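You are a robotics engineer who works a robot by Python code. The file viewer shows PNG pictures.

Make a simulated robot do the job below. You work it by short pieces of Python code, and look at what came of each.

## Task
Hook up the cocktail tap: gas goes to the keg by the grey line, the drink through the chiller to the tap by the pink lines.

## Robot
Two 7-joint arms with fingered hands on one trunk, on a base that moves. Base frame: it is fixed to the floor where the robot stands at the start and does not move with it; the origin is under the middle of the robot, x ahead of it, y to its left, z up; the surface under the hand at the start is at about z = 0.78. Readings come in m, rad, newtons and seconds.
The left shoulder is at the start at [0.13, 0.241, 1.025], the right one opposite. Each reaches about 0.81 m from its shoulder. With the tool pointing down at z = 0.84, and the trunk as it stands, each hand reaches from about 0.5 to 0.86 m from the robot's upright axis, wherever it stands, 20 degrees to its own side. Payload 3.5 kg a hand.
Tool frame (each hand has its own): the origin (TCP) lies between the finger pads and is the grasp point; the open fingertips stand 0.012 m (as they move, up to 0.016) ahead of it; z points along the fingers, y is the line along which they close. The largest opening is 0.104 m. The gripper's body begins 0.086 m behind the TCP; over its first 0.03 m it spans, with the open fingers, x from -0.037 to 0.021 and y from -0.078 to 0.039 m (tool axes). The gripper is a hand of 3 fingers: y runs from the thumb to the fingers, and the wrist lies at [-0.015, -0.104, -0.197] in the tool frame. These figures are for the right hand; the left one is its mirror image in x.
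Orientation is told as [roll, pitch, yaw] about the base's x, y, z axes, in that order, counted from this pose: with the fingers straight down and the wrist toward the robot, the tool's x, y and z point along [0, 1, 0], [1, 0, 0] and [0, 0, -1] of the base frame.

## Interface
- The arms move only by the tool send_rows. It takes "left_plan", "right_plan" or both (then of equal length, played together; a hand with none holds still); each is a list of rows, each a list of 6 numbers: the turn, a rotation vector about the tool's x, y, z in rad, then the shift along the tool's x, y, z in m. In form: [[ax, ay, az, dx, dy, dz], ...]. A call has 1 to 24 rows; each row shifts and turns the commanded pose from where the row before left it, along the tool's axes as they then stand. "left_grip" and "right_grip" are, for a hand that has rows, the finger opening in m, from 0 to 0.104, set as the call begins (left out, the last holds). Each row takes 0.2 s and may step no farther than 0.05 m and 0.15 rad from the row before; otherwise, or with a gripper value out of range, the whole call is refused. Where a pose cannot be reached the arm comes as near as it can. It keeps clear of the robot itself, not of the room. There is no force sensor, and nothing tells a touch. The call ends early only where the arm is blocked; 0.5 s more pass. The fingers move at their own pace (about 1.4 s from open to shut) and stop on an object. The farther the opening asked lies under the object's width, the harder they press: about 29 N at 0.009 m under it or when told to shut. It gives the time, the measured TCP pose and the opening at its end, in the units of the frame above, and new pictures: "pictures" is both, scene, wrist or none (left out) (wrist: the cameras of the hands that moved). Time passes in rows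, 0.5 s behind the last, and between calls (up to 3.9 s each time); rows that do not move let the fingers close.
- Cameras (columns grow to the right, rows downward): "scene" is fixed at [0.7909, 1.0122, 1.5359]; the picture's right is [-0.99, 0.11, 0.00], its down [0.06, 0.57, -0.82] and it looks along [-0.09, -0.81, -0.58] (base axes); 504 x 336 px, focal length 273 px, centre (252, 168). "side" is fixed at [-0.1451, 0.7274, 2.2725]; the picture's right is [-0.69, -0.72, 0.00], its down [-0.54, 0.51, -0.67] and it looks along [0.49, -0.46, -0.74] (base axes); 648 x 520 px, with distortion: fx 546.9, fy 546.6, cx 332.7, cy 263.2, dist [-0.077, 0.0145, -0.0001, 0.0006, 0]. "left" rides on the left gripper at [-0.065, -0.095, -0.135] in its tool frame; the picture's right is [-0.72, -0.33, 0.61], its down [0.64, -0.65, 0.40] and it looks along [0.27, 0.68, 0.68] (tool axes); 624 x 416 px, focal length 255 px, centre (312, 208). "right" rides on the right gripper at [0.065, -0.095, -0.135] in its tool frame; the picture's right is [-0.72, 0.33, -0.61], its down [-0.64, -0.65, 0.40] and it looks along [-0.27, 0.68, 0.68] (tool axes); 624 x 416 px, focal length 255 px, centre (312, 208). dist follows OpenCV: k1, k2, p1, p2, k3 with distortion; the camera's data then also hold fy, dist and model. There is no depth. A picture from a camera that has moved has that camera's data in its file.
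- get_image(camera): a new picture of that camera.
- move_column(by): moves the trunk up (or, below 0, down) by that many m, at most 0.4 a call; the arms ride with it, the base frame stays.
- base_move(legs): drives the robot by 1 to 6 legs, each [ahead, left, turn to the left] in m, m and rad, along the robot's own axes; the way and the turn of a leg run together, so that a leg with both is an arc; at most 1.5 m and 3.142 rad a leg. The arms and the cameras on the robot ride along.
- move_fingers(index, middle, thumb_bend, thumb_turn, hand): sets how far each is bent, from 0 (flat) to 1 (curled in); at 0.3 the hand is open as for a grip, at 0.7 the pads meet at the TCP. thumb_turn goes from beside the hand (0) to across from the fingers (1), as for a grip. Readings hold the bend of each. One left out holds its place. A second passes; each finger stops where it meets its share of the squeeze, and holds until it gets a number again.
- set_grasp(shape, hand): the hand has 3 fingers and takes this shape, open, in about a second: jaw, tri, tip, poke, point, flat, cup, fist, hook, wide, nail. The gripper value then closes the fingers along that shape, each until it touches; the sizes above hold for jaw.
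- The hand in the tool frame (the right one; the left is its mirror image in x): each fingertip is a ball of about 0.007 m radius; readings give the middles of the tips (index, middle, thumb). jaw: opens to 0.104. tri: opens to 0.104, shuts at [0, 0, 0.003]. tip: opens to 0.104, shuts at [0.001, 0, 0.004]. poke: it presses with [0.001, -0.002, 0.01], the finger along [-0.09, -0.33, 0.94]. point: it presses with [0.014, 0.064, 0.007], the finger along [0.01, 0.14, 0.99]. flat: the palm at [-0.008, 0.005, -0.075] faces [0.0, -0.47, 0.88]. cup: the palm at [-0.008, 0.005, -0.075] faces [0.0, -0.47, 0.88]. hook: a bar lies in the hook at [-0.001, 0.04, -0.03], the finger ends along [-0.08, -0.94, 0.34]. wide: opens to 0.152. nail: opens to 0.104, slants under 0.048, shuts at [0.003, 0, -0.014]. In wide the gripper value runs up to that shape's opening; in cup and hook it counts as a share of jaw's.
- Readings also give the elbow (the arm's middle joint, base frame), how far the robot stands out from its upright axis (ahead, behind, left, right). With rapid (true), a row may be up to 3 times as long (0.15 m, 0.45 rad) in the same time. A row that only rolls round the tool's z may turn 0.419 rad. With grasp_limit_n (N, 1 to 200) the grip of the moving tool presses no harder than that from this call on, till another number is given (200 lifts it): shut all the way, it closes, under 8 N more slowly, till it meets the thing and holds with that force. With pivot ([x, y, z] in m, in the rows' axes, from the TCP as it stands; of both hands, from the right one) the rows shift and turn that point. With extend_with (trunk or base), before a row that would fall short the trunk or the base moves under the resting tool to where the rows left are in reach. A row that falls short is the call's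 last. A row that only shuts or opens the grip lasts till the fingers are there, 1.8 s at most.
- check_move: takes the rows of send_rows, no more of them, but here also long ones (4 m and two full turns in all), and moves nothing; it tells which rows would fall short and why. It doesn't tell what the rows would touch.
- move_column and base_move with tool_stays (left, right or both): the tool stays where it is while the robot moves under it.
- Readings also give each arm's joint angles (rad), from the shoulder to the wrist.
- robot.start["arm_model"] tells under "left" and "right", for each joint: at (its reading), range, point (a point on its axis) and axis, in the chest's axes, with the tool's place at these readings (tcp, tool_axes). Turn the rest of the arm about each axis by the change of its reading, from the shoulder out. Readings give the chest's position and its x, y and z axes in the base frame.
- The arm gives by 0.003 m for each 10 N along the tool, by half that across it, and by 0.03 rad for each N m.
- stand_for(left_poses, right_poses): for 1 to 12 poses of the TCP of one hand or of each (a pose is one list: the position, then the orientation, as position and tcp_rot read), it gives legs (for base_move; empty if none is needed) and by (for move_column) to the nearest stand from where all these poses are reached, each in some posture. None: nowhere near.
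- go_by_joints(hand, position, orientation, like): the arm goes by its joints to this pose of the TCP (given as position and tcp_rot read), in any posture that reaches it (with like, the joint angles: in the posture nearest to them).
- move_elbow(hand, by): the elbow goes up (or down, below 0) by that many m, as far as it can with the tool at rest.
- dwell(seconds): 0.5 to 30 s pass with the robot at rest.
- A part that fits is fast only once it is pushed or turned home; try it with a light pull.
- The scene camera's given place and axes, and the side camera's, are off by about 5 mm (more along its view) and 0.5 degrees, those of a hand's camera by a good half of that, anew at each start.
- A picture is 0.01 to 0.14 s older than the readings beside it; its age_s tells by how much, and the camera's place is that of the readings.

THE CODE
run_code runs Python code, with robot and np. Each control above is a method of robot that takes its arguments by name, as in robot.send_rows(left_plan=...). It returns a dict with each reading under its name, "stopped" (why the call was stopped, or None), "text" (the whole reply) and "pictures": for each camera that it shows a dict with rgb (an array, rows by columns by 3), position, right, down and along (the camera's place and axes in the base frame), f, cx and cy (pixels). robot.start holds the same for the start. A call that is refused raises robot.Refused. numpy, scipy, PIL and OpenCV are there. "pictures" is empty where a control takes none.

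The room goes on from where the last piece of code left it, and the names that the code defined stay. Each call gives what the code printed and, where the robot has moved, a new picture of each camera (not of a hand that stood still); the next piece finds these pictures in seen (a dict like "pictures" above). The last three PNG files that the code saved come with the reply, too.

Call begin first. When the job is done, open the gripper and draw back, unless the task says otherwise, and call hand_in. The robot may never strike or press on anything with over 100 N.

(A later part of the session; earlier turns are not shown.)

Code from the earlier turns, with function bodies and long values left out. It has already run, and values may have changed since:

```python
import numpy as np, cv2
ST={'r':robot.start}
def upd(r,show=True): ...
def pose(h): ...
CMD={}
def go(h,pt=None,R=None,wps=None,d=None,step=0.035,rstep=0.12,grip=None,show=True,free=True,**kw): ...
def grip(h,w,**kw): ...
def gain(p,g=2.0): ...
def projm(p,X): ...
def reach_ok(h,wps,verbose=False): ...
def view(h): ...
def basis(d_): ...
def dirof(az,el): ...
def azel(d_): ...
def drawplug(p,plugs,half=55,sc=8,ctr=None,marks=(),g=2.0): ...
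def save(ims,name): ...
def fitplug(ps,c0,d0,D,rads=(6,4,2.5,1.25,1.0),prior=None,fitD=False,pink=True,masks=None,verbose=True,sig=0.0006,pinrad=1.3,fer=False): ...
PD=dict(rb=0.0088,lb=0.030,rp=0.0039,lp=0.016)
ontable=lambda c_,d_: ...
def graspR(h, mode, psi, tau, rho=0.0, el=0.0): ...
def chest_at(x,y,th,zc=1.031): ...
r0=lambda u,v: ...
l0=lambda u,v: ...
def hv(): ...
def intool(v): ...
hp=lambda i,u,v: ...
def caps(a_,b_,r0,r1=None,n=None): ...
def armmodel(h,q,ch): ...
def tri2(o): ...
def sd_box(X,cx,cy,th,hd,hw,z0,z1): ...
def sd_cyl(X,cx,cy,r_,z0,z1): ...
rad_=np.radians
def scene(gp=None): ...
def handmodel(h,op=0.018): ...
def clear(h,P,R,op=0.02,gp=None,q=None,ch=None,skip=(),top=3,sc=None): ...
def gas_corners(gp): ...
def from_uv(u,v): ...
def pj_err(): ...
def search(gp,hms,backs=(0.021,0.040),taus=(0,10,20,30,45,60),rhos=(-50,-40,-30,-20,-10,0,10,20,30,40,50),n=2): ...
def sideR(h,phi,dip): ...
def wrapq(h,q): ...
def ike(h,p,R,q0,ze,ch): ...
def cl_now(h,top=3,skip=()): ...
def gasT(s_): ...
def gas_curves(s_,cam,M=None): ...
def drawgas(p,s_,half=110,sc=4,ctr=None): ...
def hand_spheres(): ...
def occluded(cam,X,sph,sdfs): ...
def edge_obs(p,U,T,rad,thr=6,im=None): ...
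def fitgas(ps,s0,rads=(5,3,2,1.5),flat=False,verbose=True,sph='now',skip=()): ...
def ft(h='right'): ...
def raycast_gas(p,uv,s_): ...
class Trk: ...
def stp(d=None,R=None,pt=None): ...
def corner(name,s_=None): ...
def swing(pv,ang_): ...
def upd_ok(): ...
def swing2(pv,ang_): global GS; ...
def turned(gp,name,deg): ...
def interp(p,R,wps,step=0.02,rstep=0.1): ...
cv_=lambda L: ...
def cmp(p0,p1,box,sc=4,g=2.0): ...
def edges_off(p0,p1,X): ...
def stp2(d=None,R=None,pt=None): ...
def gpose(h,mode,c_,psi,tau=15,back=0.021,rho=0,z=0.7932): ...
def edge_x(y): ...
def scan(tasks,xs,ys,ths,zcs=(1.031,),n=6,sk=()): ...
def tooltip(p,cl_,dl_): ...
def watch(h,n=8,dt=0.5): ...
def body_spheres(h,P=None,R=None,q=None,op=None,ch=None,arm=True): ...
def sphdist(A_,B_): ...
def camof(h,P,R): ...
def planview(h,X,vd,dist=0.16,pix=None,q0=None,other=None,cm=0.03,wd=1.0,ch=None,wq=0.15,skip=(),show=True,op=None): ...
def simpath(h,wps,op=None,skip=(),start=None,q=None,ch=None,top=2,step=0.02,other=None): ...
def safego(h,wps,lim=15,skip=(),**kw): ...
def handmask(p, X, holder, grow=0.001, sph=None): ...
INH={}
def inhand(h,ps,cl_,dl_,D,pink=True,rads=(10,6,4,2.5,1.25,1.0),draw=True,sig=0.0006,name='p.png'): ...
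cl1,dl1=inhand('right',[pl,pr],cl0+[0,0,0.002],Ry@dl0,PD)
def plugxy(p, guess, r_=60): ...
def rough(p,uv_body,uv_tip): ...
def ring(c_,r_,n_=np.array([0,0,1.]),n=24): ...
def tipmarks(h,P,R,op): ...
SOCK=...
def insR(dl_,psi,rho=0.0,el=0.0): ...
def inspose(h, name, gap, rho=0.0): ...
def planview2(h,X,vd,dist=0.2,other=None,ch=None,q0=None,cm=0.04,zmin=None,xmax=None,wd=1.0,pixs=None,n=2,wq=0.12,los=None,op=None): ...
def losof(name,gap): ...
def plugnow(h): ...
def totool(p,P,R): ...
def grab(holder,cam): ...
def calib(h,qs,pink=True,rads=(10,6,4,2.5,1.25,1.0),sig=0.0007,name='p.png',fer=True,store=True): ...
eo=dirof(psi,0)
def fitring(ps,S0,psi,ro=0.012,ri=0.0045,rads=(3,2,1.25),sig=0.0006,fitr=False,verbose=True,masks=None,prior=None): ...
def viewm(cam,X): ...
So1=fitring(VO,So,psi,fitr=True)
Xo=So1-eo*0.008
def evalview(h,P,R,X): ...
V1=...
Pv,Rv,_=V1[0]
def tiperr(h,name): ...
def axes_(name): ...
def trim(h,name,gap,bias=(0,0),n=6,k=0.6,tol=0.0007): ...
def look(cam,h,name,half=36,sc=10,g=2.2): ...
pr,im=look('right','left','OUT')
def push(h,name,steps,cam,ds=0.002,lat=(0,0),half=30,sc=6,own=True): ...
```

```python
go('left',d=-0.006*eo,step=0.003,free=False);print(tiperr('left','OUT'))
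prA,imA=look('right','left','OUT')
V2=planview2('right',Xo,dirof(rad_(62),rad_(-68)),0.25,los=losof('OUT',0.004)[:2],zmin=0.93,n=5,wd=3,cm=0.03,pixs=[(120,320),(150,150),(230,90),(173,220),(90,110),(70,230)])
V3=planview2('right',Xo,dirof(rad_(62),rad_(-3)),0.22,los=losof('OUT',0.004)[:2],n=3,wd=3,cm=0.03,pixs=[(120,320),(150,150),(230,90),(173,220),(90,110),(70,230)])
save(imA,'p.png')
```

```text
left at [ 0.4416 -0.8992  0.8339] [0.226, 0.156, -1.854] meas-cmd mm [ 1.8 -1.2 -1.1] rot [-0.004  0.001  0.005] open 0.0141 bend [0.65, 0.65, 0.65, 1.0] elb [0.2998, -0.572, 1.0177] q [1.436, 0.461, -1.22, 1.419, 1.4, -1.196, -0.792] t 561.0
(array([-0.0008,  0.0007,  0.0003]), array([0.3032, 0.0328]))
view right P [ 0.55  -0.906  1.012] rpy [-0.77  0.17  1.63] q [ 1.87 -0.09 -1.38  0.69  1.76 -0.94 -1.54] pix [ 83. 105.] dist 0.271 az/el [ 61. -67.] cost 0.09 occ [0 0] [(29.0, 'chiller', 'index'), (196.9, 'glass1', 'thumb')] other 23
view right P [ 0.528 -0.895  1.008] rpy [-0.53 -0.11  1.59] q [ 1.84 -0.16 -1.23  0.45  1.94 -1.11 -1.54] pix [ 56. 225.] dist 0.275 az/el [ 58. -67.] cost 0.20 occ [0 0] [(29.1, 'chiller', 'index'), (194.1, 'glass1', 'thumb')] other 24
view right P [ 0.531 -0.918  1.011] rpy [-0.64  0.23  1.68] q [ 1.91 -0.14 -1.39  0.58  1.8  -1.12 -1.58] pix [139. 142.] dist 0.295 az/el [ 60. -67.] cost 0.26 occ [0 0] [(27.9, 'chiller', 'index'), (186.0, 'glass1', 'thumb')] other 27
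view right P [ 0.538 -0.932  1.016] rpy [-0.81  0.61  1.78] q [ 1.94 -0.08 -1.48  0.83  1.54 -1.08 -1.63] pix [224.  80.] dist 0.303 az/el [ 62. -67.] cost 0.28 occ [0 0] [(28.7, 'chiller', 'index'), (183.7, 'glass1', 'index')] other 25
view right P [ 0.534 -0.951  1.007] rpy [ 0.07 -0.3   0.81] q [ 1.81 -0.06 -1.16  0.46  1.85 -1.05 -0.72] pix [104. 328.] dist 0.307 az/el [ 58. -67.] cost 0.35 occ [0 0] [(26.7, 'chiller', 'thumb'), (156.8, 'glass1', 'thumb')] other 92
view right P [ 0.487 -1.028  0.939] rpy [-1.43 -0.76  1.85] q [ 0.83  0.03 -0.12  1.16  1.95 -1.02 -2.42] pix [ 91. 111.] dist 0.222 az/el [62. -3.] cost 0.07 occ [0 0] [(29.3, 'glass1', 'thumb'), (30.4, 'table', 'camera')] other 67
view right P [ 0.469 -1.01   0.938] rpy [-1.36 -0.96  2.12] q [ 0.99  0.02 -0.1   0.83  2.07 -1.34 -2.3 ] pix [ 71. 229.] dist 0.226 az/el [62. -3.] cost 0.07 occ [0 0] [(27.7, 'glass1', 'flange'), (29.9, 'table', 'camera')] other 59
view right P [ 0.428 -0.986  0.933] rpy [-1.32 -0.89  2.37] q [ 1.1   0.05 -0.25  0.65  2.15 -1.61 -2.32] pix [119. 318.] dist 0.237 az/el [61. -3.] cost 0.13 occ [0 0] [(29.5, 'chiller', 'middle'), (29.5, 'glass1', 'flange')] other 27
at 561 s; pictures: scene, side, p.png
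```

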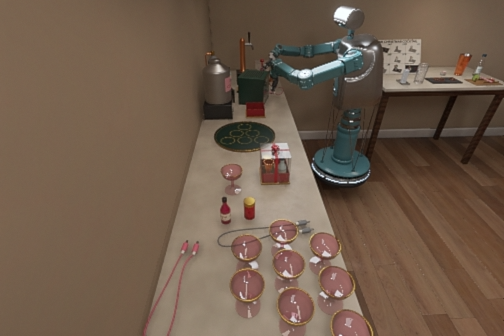

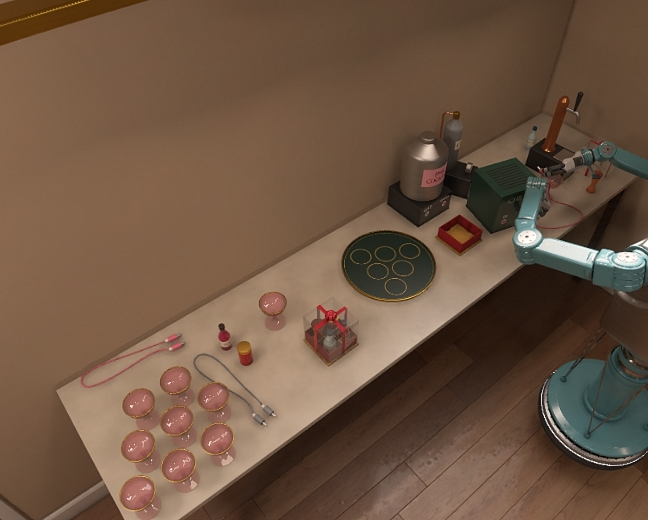

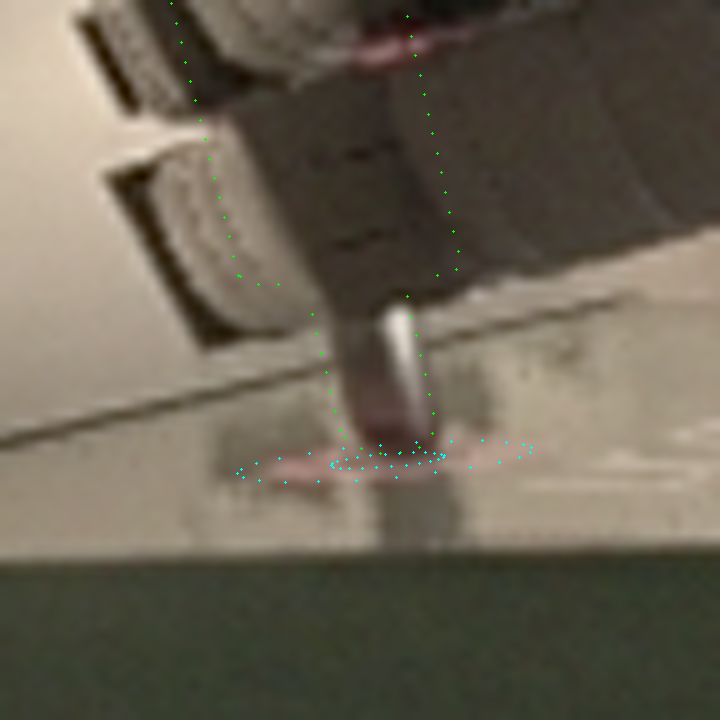

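```python
Pv2,Rv2,_=V2[0];Pv2=Pv2+[0,-0.015,0.004]
evalview('right',Pv2,Rv2,Xo)
safego('right',[(np.array([0.49,-1.02,1.03]),Rv2),(Pv2,Rv2)],step=0.012,lim=20)
prB,imB=look('right','left','OUT');save(imB,'p.png')
```

```text
[ 0.5496 -0.921   1.0159] pix [100.  99.] dist 0.280 az/el [ 65. -65.]
 seg 0 ikerr 0.0001 margin 0.78 q [ 1.87  0.38 -1.39  1.23  1.78 -0.97 -1.43] [(31.3, 'chiller', 'index'), (91.3, 'glass1', 'thumb')] other 85
 seg 1 ikerr 0.0002 margin 0.34 q [ 1.87 -0.06 -1.38  0.71  1.77 -0.96 -1.56] [(33.0, 'chiller', 'index'), (147.8, 'glass1', 'thumb')] other 37
right at [ 0.5499 -0.9211  1.0158] [-0.773, 0.167, 1.633] meas-cmd mm [ 0.3 -0.1 -0.1] rot [-0.001 -0.    -0.   ] open 0.0092 bend [0.66, 0.67, 0.67, 1.0] elb [0.1698, -1.1106, 1.1335] q [1.873, -0.051, -1.379, 0.726, 1.77, -0.955, -1.55] t 564.6
at 565 s; pictures: scene, right, side, p.png
```

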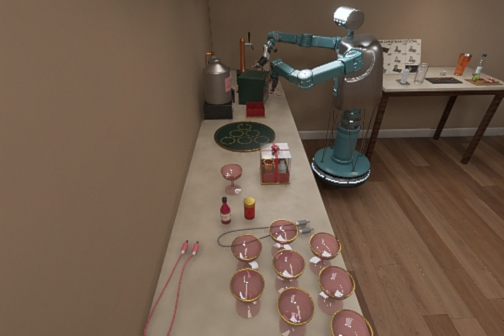

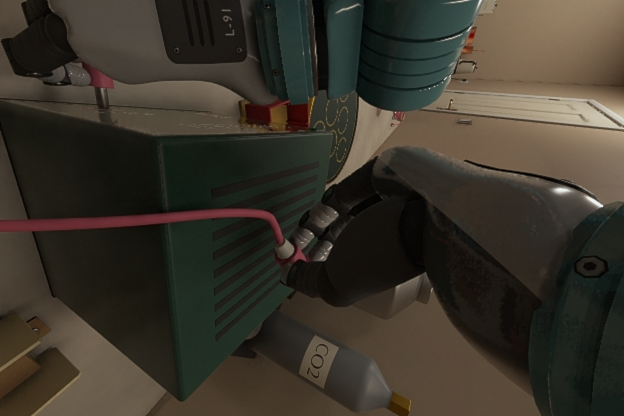

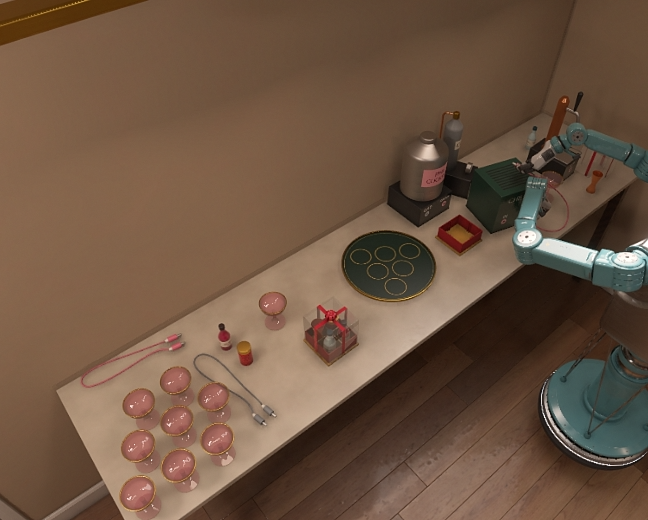

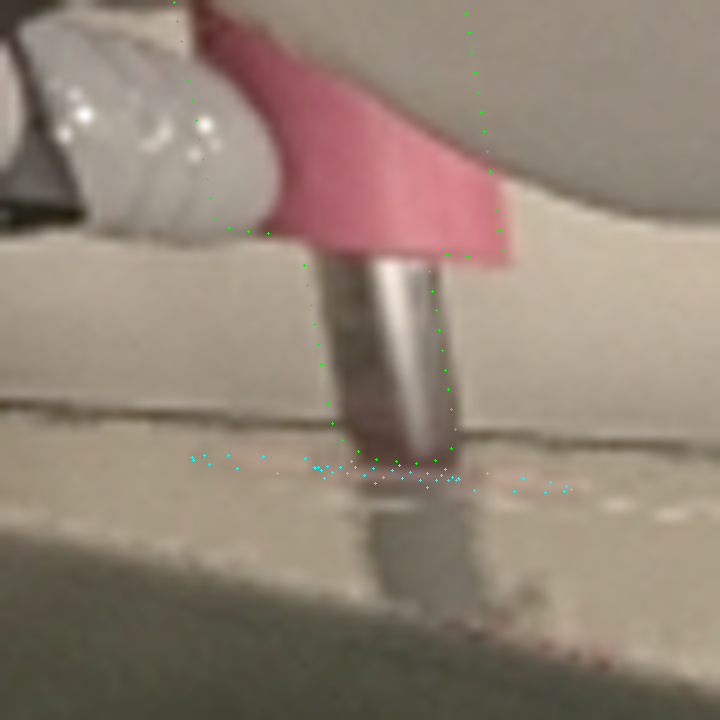

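```python
def unwarp(p,name,g_=(-0.02,0.012),w_=0.02,res=0.0001):
    # picture resampled on the plane through the socket's axis that faces the camera
    S_,psi_=SOCK[name];e_=dirof(psi_,0);v_=S_-p['position'];v_/=np.linalg.norm(v_);s_=np.cross(e_,v_);s_/=np.linalg.norm(s_)
    A_=axes_(name);k_=A_@s_
    if k_[1]+k_[2]<0: s_=-s_;k_=-k_
    aa,ss=np.meshgrid(np.arange(g_[0],g_[1],res),np.arange(-w_,w_,res),indexing='ij')
    U=projm(p,(S_+aa[...,None]*e_+ss[...,None]*s_).reshape(-1,3)).reshape(*aa.shape,2).astype(np.float32)
    im=cv2.remap(p['rgb'].astype(np.float32),U[...,0],U[...,1],cv2.INTER_CUBIC)
    print('right in picture = %.2f left + %.2f up'%(k_[1],k_[2]))
    return im,k_
def showun(p,name,pink=True,**kw):
    im,k_=unwarp(p,name,**kw);g1=255*(np.clip(im,0,255)/np.percentile(im,99)).clip(0,1)**0.7
    ch_=(im[...,0]-im[...,1])/(im.sum(2)/3+10) if pink else im.sum(2)
    lo,hi=np.percentile(ch_[170:240],[2,98]);g2=np.repeat((255*((ch_-lo)/(hi-lo)).clip(0,1))[...,None],3,2)
    out=[]
    for g_ in(g1,g2):
        g_=np.ascontiguousarray(g_.astype(np.uint8))
        for x_ in range(-15,16):
            cv2.line(g_,(200+x_*10,0),(200+x_*10,14 if x_%4==0 else 6),(0,255,255),1);cv2.line(g_,(200+x_*10,319),(200+x_*10,305 if x_%4==0 else 313),(0,255,255),1)
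        for x_ in(-12,-4,4,12): 
            for y_ in range(100,300,12): cv2.circle(g_,(200+x_*10,y_),0,(0,255,0),-1)
        out.append(g_)
    return np.hstack(out)
save(cv2.resize(np.vstack([showun(prA,'OUT'),showun(prB,'OUT')]),None,fx=1.6,fy=1.6),'p.png')
```

```text
right in picture = 0.49 left + 0.87 up
right in picture = 0.91 left + 0.42 up
at 565 s; pictures: p.png
```

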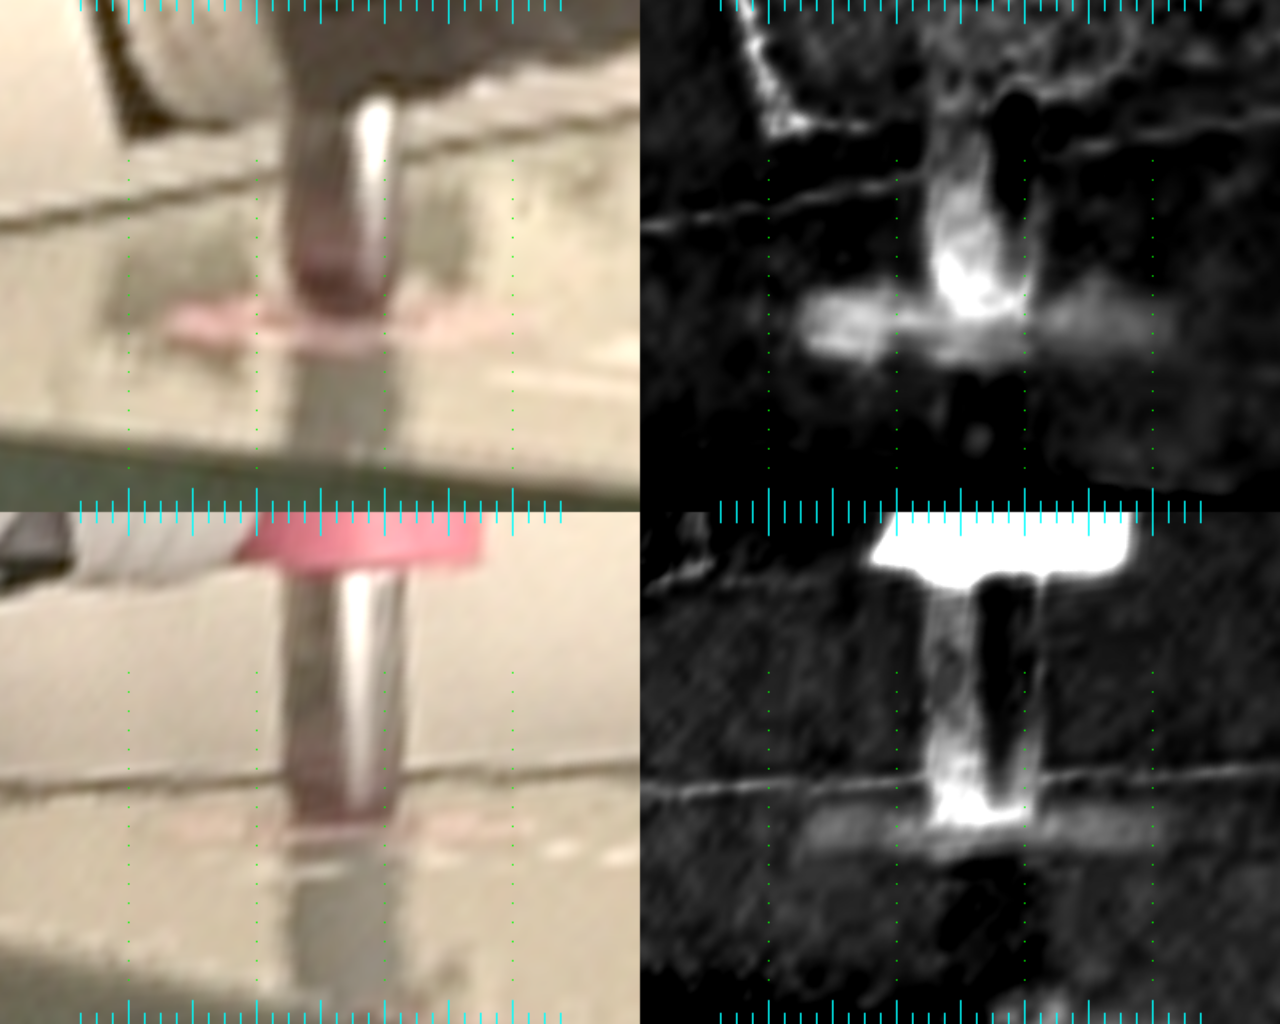

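```python
def push(h,name,steps,cam,ds=0.002,lat=(0,0),own=True,g_=(-0.024,0.008)):
    A_=axes_(name);ims=[];io=[]
    for i in range(steps):
        go(h,d=np.r_[ds,lat]@A_,show=False,free=False)
        e_,an=tiperr(h,name);cp,cR=CMD[h];pm,Rm=pose(h)
        print('tip mm',np.round(e_*1000,1),'ang',np.round(an,1),'cmd-meas',np.round(A_@(cp-pm)*1000,1),'open',ST['r'][h+'_opening'],np.round(np.array(ST['r'][h+'_fingertips'])[:,0]*1000,1))
        if cam:
            p_=view(cam);push.last=p_
            with contextlib.redirect_stdout(io_.StringIO()): im,k_=unwarp(p_,name,g_=g_,w_=0.016)
            im=np.ascontiguousarray((255*(np.clip(im,0,255)/np.percentile(im,99)).clip(0,1)**0.7).astype(np.uint8))
            for y_ in range(int(np.ceil(g_[0]*1000)),1): cv2.line(im,(300 if y_%4==0 else 310,int((y_-g_[0]*1000)*10)),(319,int((y_-g_[0]*1000)*10)),(0,255,255),1)
            ims.append(im)
        if own:
            p_=view(h);io.append(drawplug(p_,[(*tooltip(p_,*INH[h][:2]),INH[h][2])],half=40,sc=4,g=2.2))
    save(np.vstack(([np.hstack(ims)] if cam else [])+([np.hstack(io)] if own else [])),'p.png')
import contextlib, io as io_
push('left','OUT',5,'right',ds=0.002)
```

```text
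tip mm [-0.8  1.   1.5] ang [0.3 0. ] cmd-meas [-0.1  0.3 -0.1] open 0.0141 [-4.4 11.   0.6]
tip mm [1.7 0.1 2.9] ang [0.3 0. ] cmd-meas [-0.7  1.1 -1.5] open 0.0142 [-4.4 11.   0.6]
tip mm [3.3 1.  2.1] ang [ 0.3 -0.1] cmd-meas [-0.2  0.2 -0.8] open 0.0142 [-4.4 11.   0.6]
tip mm [5.2 1.6 1.5] ang [0.2 0. ] cmd-meas [-0.1 -0.4 -0.1] open 0.0142 [-4.4 11.   0.6]
tip mm [ 5.9  1.  -0.7] ang [0.1 0. ] cmd-meas [1.2 0.2 2.1] open 0.0147 [-4.4 11.5  0. ]
at 567 s; pictures: scene, left, side, p.png
```

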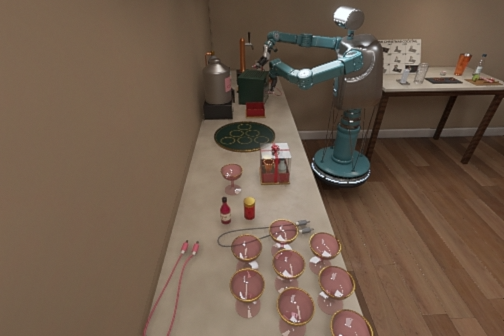

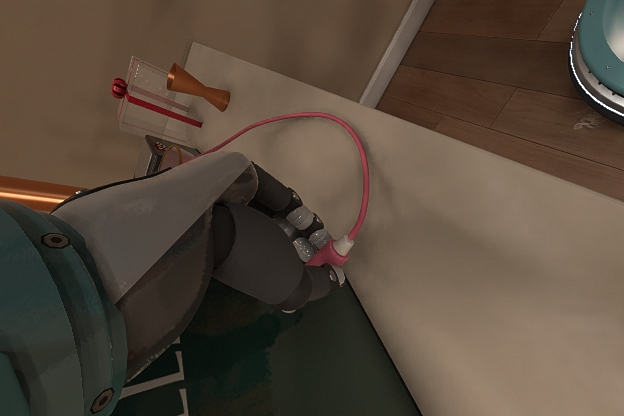

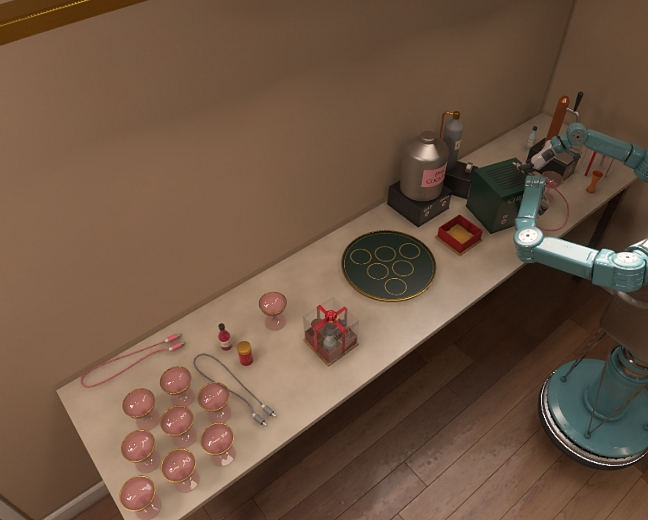

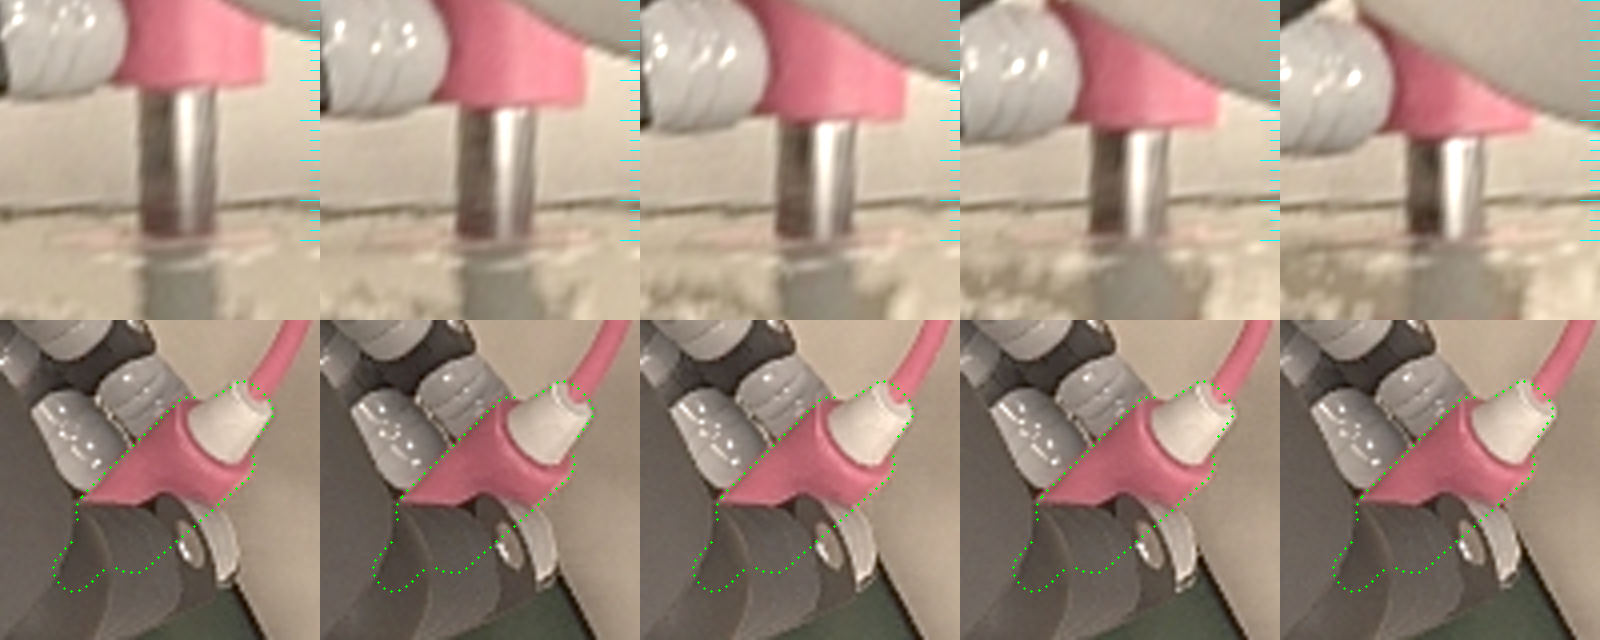

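```python
push('left','OUT',5,'right',ds=0.002)
```

```text
tip mm [ 8.2 -0.5  0.8] ang [0.2 0. ] cmd-meas [0.9 1.6 0.6] open 0.0147 [-4.4 11.5  0. ]
tip mm [9.4 0.1 1.3] ang [ 0.3 -0.1] cmd-meas [1.7 1.1 0.1] open 0.0147 [-4.4 11.5  0. ]
tip mm [10.2 -1.1  2.1] ang [ 0.2 -0.2] cmd-meas [ 2.8  2.3 -0.8] open 0.0147 [-4.4 11.5  0. ]
tip mm [11.7 -2.7  1.4] ang [ 0.1 -0.2] cmd-meas [ 3.3  3.7 -0.1] open 0.0143 [-6.1 11.5 -1. ]
tip mm [11.4 -1.   0.6] ang [ 0.1 -0.3] cmd-meas [5.6 2.  0.6] open 0.0143 [-6.1 11.5 -1. ]
at 570 s; pictures: scene, left, side, p.png
```

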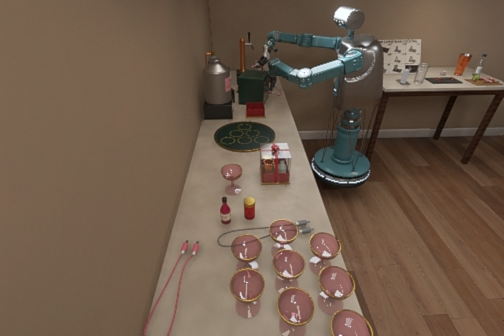

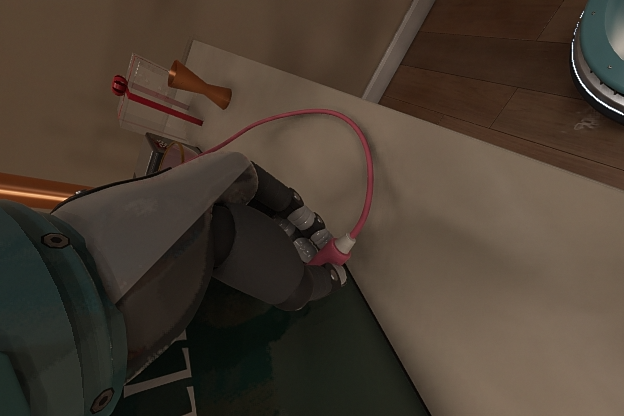

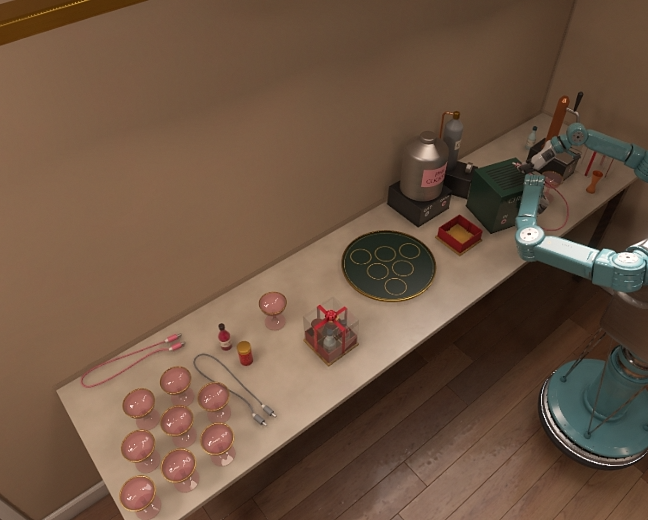

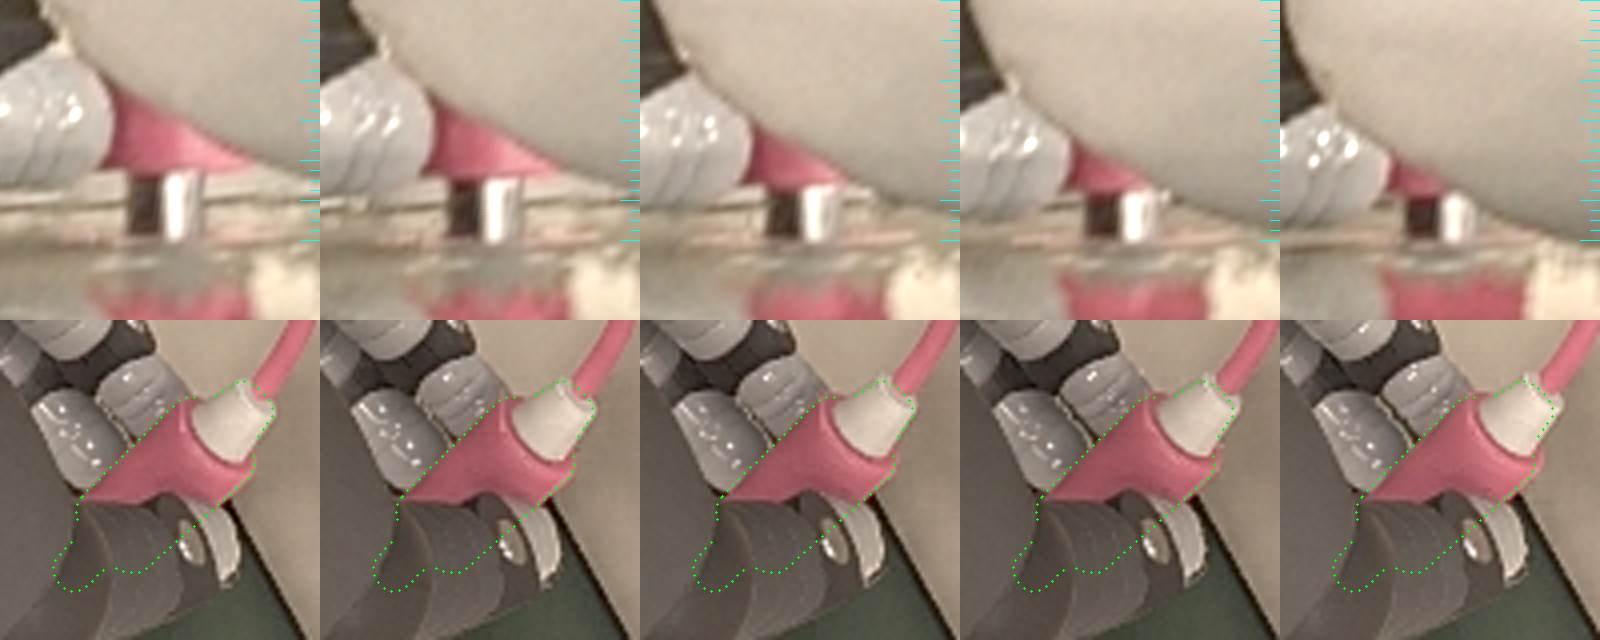

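```python
push('left','OUT',3,'right',ds=-0.002,lat=(-0.0003,0))
```

```text
tip mm [11.2 -0.8  1. ] ang [ 0.2 -0.2] cmd-meas [3.9 1.6 0.3] open 0.0142 [-6.1 11.5 -1. ]
tip mm [11.3 -0.8  1.4] ang [ 0.2 -0.1] cmd-meas [ 1.8  1.3 -0.1] open 0.0142 [-6.1 11.5 -0.5]
tip mm [10.2  0.3  1.5] ang [0.4 0.1] cmd-meas [ 0.9  0.  -0. ] open 0.0143 [-6.1 11.5  1.2]
at 573 s; pictures: scene, right, side, p.png
```

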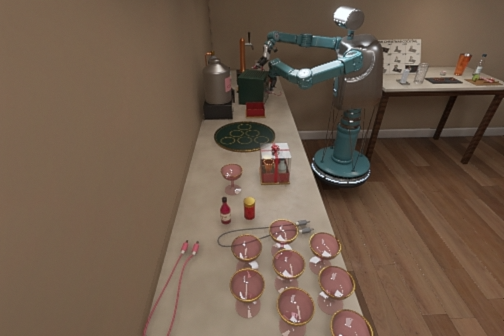

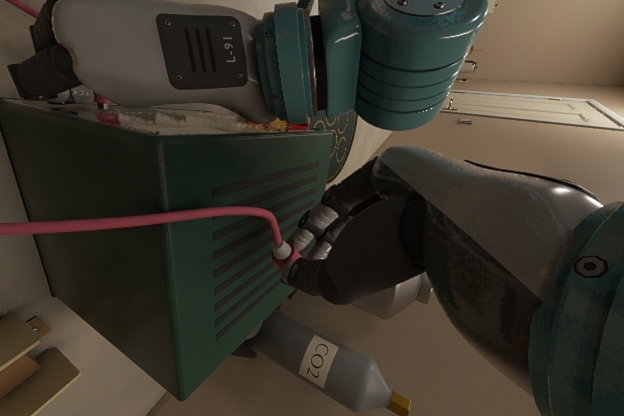

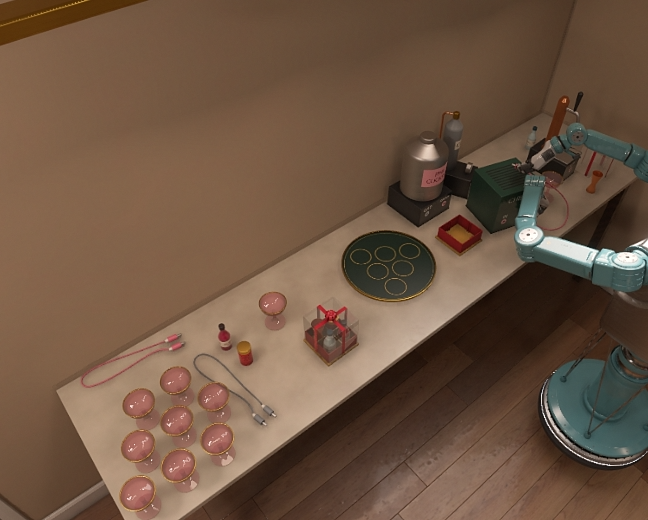

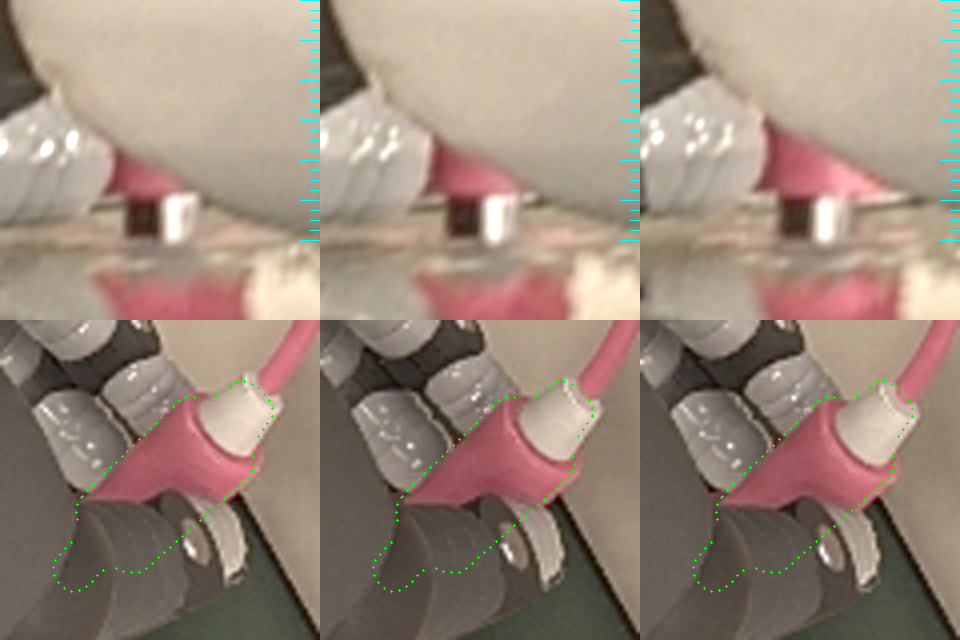

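```python
pr_=view('right')
save([drawplug(p_,[(*tooltip(p_,cl1,dl1),PD)],half=45,sc=7,g=2.2) for p_ in(prB,pr_)],'p.png');print(ST['r']['right_opening'],ST['r']['right_fingertips'])
```

```text
0.0067 [[0.0063, 0.0121, 0.003], [-0.0116, 0.009, 0.0032], [-0.0005, -0.0118, 0.0032]]
at 573 s; pictures: p.png
```

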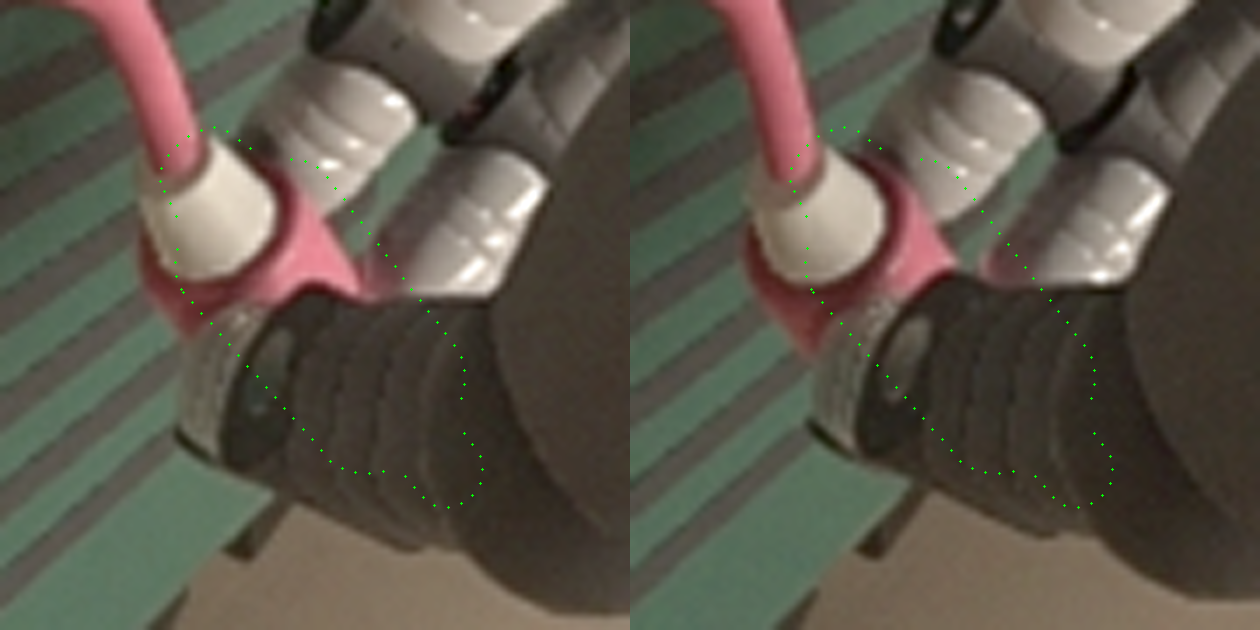

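```python
Rt=graspR('right','B',rad_(-10),rad_(12));Pt=np.array([0.385,-1.10,0.808])
wr=[(np.array([0.49,-1.02,1.03]),CMD['right'][1]),(np.array([0.39,-1.09,0.97]),Rt),(Pt+[0,0,0.03],Rt),(Pt,Rt)]
simpath('right',wr)
if simpath.low>12 and reach_ok('right',wr):
    go('right',wps=wr,step=0.025,grip=0.0,grasp_limit_n=6)
pr_=view('right');save(drawplug(pr_,[(*tooltip(pr_,cl1,dl1),PD)],half=45,sc=8,g=2.2),'p.png');print(ST['r']['right_opening'],ST['r']['right_fingertips'])
```

```text
seg 0 ikerr 0.0001 margin 0.44 q [ 1.86  0.38 -1.37  1.24  1.75 -0.98 -1.42] [(35.6, 'chiller', 'index'), (143.9, 'glass1', 'index')] other 38
 seg 1 ikerr 0.0000 margin 0.77 q [ 1.8   0.59 -1.38  1.32  1.97 -1.24 -1.06] [(63.4, 'chiller', 'index'), (91.3, 'glass1', 'middle')] other 100
 seg 2 ikerr 0.0000 margin 0.80 q [ 1.56  0.62 -1.43  1.33  1.88 -1.05 -1.2 ] [(40.8, 'glass1', 'middle'), (45.8, 'table', 'index'), (105.2, 'chiller', 'middle')] other 102
 seg 3 ikerr 0.0000 margin 0.98 q [ 1.51  0.6  -1.43  1.3   1.87 -1.01 -1.25] [(15.8, 'table', 'index'), (41.4, 'glass1', 'middle')] other 105
right at [ 0.3839 -1.1001  0.8093] [-0.207, -0.001, 1.395] meas-cmd mm [-1.1 -0.1  1.3] rot [ 0.001  0.002 -0.001] open 0.0058 bend [0.65, 0.68, 0.68, 1.0] elb [0.0758, -1.2791, 1.0445] q [1.559, 0.606, -1.518, 1.293, 1.937, -0.974, -1.265] t 577.0
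0.0058 [[0.0063, 0.0121, 0.003], [-0.0113, 0.0103, 0.0036], [0.0001, -0.0124, 0.0041]]
at 577 s; pictures: scene, right, side, p.png
```

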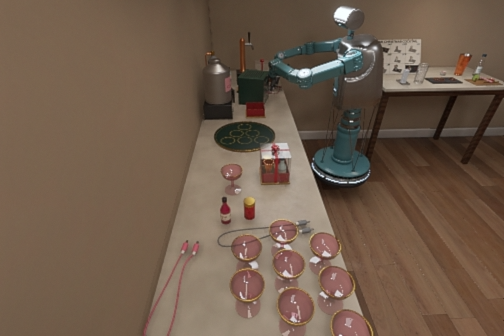

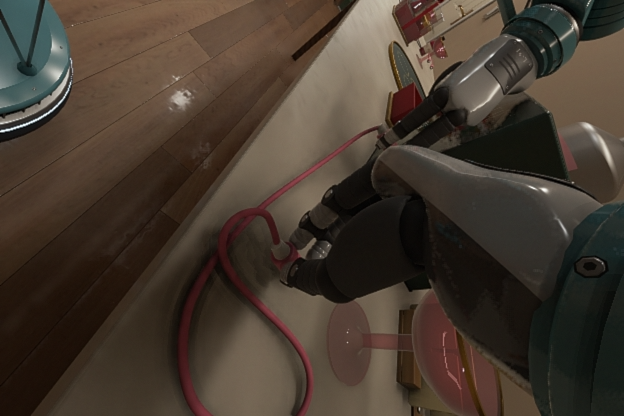

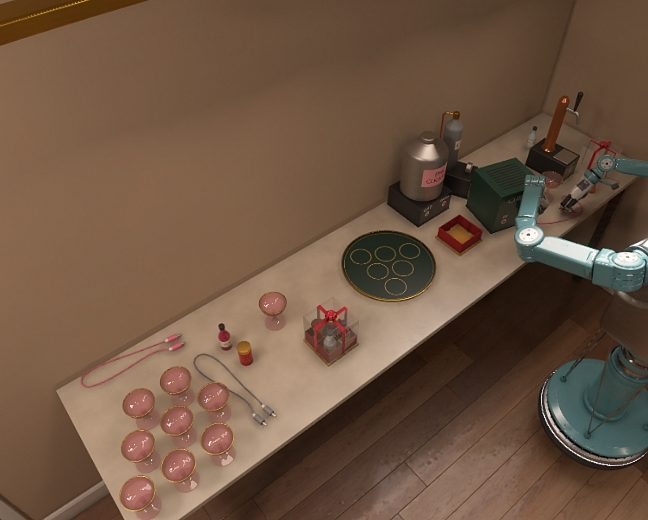

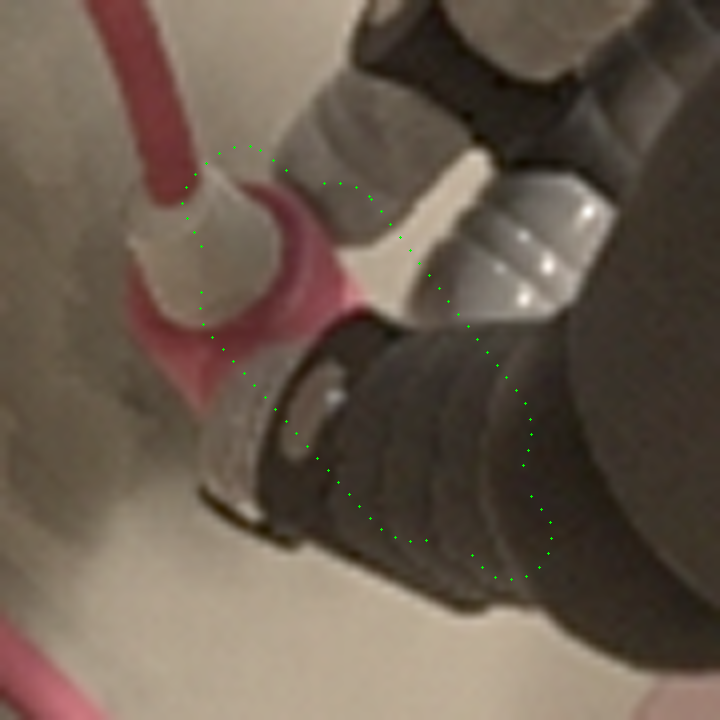

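```python
go('right',d=[0,0,-0.006],step=0.003,free=False)
grip('right',0.026);upd(robot.dwell(seconds=1.0),False)
pr_=view('right');pl_=view('left')
save([drawplug(pr_,[],half=60,sc=6,g=2.2,ctr=pose('right')[0]),cv2.resize(gain(pl_,2)[40:220,130:310],None,fx=4,fy=4,interpolation=cv2.INTER_CUBIC)],'p.png')
```

```text
right at [ 0.3858 -1.1011  0.8052] [-0.211, -0.004, 1.397] meas-cmd mm [ 1.1 -1.1  2.8] rot [ 0.003 -0.003  0.001] open 0.0081 bend [0.66, 0.67, 0.67, 1.0] elb [0.0731, -1.2816, 1.0406] q [1.546, 0.606, -1.515, 1.29, 1.937, -0.969, -1.274] t 578.1
right at [ 0.3841 -1.1007  0.8029] [-0.208, -0.002, 1.396] meas-cmd mm [-0.6 -0.7  0.5] rot [0.002 0.    0.   ] open 0.0258 bend [0.6, 0.61, 0.6, 1.0] elb [0.0768, -1.2817, 1.0415] q [1.545, 0.604, -1.517, 1.286, 1.936, -0.969, -1.276] t 579.5
  tips [[0.0059, 0.0201, 0.0034], [-0.0106, 0.019, 0.0029], [0.0002, -0.0207, 0.0032]]
at 580 s; pictures: scene, right, side, p.png
```

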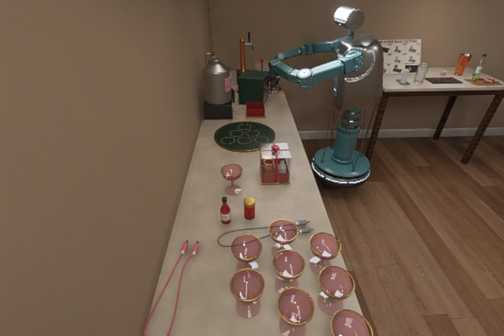

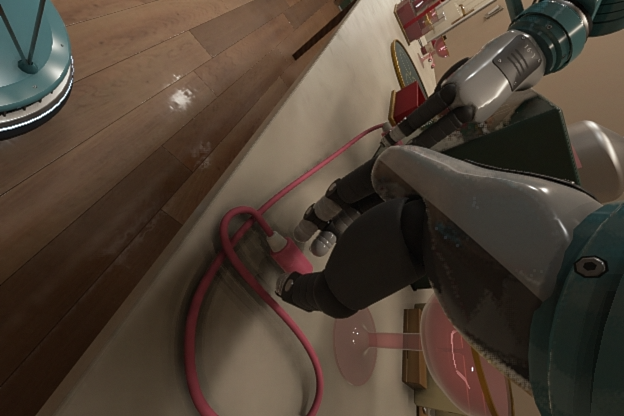

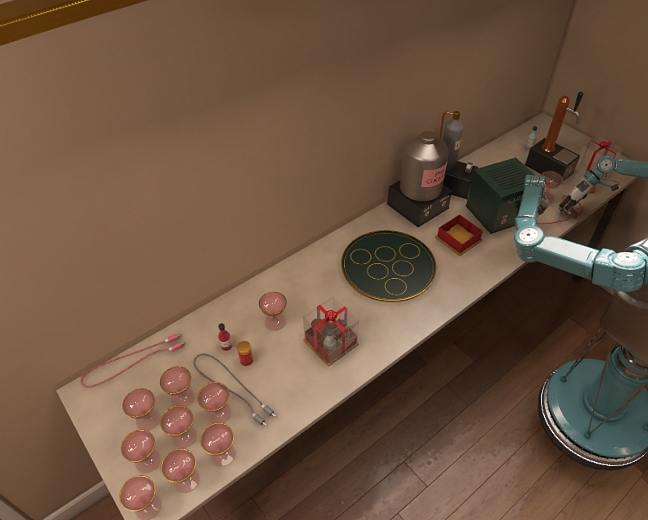

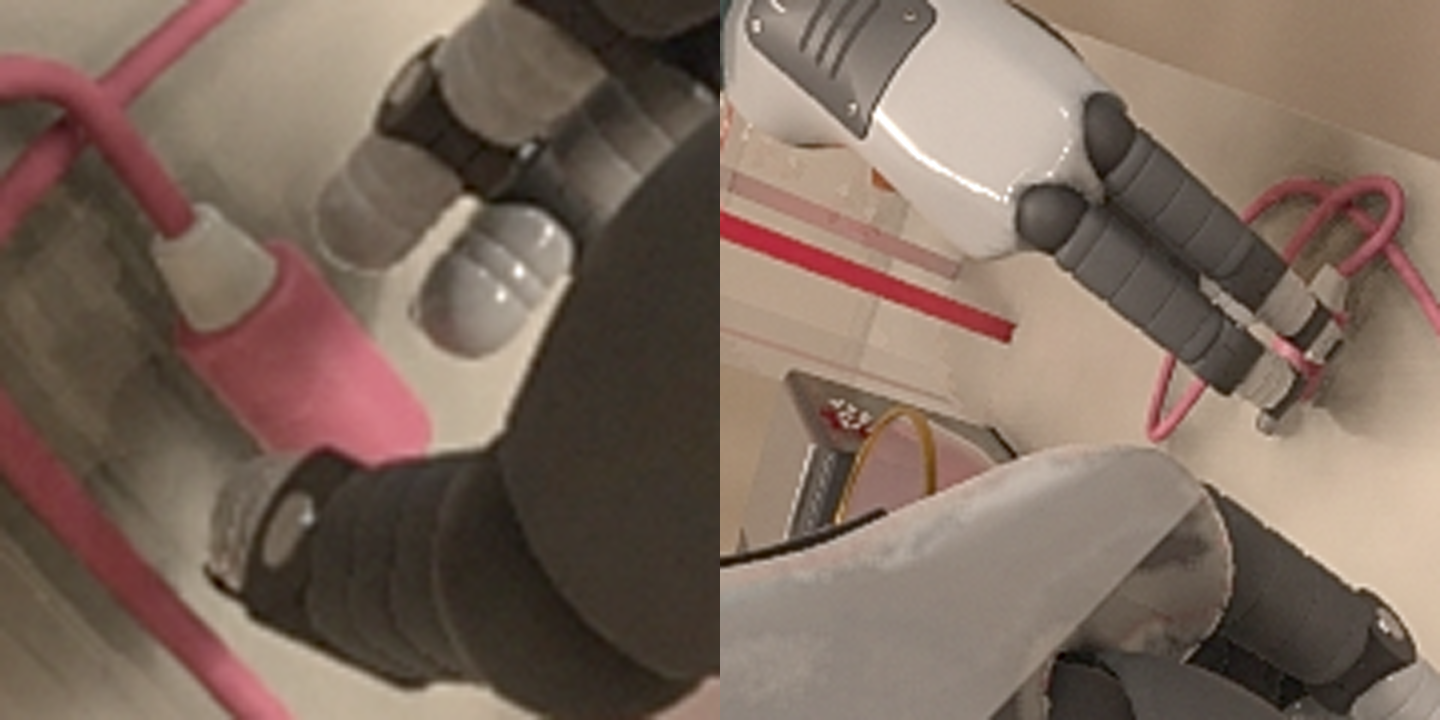

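```python
cR_,dR_,_=fitplug([pr_],pose('right')[0]*[1,1,0]+[0.002,0,0.789],dirof(rad_(-10),0),PD,prior=ontable,masks=[handmask(pr_,pose('right')[0],'right')],fer=True)
Pv,Rv,_=V1[0]
safego('right',[(pose('right')[0]+[0,0,0.05],Rt),(np.array([0.39,-1.09,0.97]),Rt),(Pv+[-0.02,-0.01,0.01],Rv),(Pv,Rv)],step=0.02,lim=15,skip=('table',))
def gapview(cam,name,g_=(-0.05,0.008),w_=0.02):
    p_=view(cam)
    with contextlib.redirect_stdout(io_.StringIO()): im,k_=unwarp(p_,name,g_=g_,w_=w_)
    im=np.ascontiguousarray((255*(np.clip(im,0,255)/np.percentile(im,99)).clip(0,1)**0.7).astype(np.uint8));W_=im.shape[1]
    for y_ in range(int(np.ceil(g_[0]*1000)),1): cv2.line(im,(W_-20 if y_%5==0 else W_-10,int((y_-g_[0]*1000)*10)),(W_-1,int((y_-g_[0]*1000)*10)),(0,255,255),1)
    gapview.last=p_;return im
i0=gapview('right','OUT')
grip('left',0.028);upd(robot.dwell(seconds=1.0),False)
i1=gapview('right','OUT');pl_=view('left')
save([i0,i1,cv2.resize(drawplug(pl_,[],half=58,sc=5,g=2.2,ctr=pose('left')[0]),(580,580))[:i0.shape[0]]],'p.png')
```

```text
plug c [ 0.3873 -1.0983  0.7894] az/el deg [-13.8  -0.2] n [(43, 0)] med px 0.14  
 seg 0 ikerr 0.0000 margin 0.92 q [ 1.63  0.63 -1.49  1.35  1.94 -1.04 -1.19] [(43.1, 'glass1', 'middle'), (110.7, 'chiller', 'middle')] other 102
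 seg 1 ikerr 0.0000 margin 0.78 q [ 1.83  0.59 -1.42  1.32  1.99 -1.22 -1.07] [(43.1, 'glass1', 'middle'), (102.4, 'chiller', 'middle')] other 100
 seg 2 ikerr 0.0001 margin 0.79 q [ 1.43  0.56 -1.08  1.37  2.07 -0.72 -1.7 ] [(42.3, 'chiller', 'index'), (80.8, 'glass1', 'thumb')] other 79
 seg 3 ikerr 0.0000 margin 0.80 q [ 1.43  0.48 -1.07  1.26  2.07 -0.74 -1.75] [(24.2, 'chiller', 'index'), (75.7, 'glass1', 'thumb')] other 72
right at [ 0.4942 -1.0229  0.9675] [-0.864, -0.369, 1.63] meas-cmd mm [ 2.2 -0.9 -1.4] rot [-0.003 -0.001  0.001] open 0.0257 bend [0.6, 0.61, 0.6, 1.0] elb [0.0951, -1.2508, 1.0224] q [1.45, 0.482, -1.114, 1.248, 2.11, -0.726, -1.78] t 584.5
left at [ 0.4525 -0.905   0.8347] [0.227, 0.154, -1.855] meas-cmd mm [-0.1 -1.3 -0.3] rot [-0.006  0.001  0.004] open 0.027 bend [0.59, 0.59, 0.59, 1.0] elb [0.302, -0.5885, 1.0175] q [1.447, 0.424, -1.211, 1.344, 1.408, -1.203, -0.836] t 585.7
  tips [[-0.0063, 0.021, 0.0039], [0.0117, 0.0214, 0.0038], [0.0005, -0.0207, 0.0025]]
at 587 s; pictures: scene, right, left, side, p.png
```

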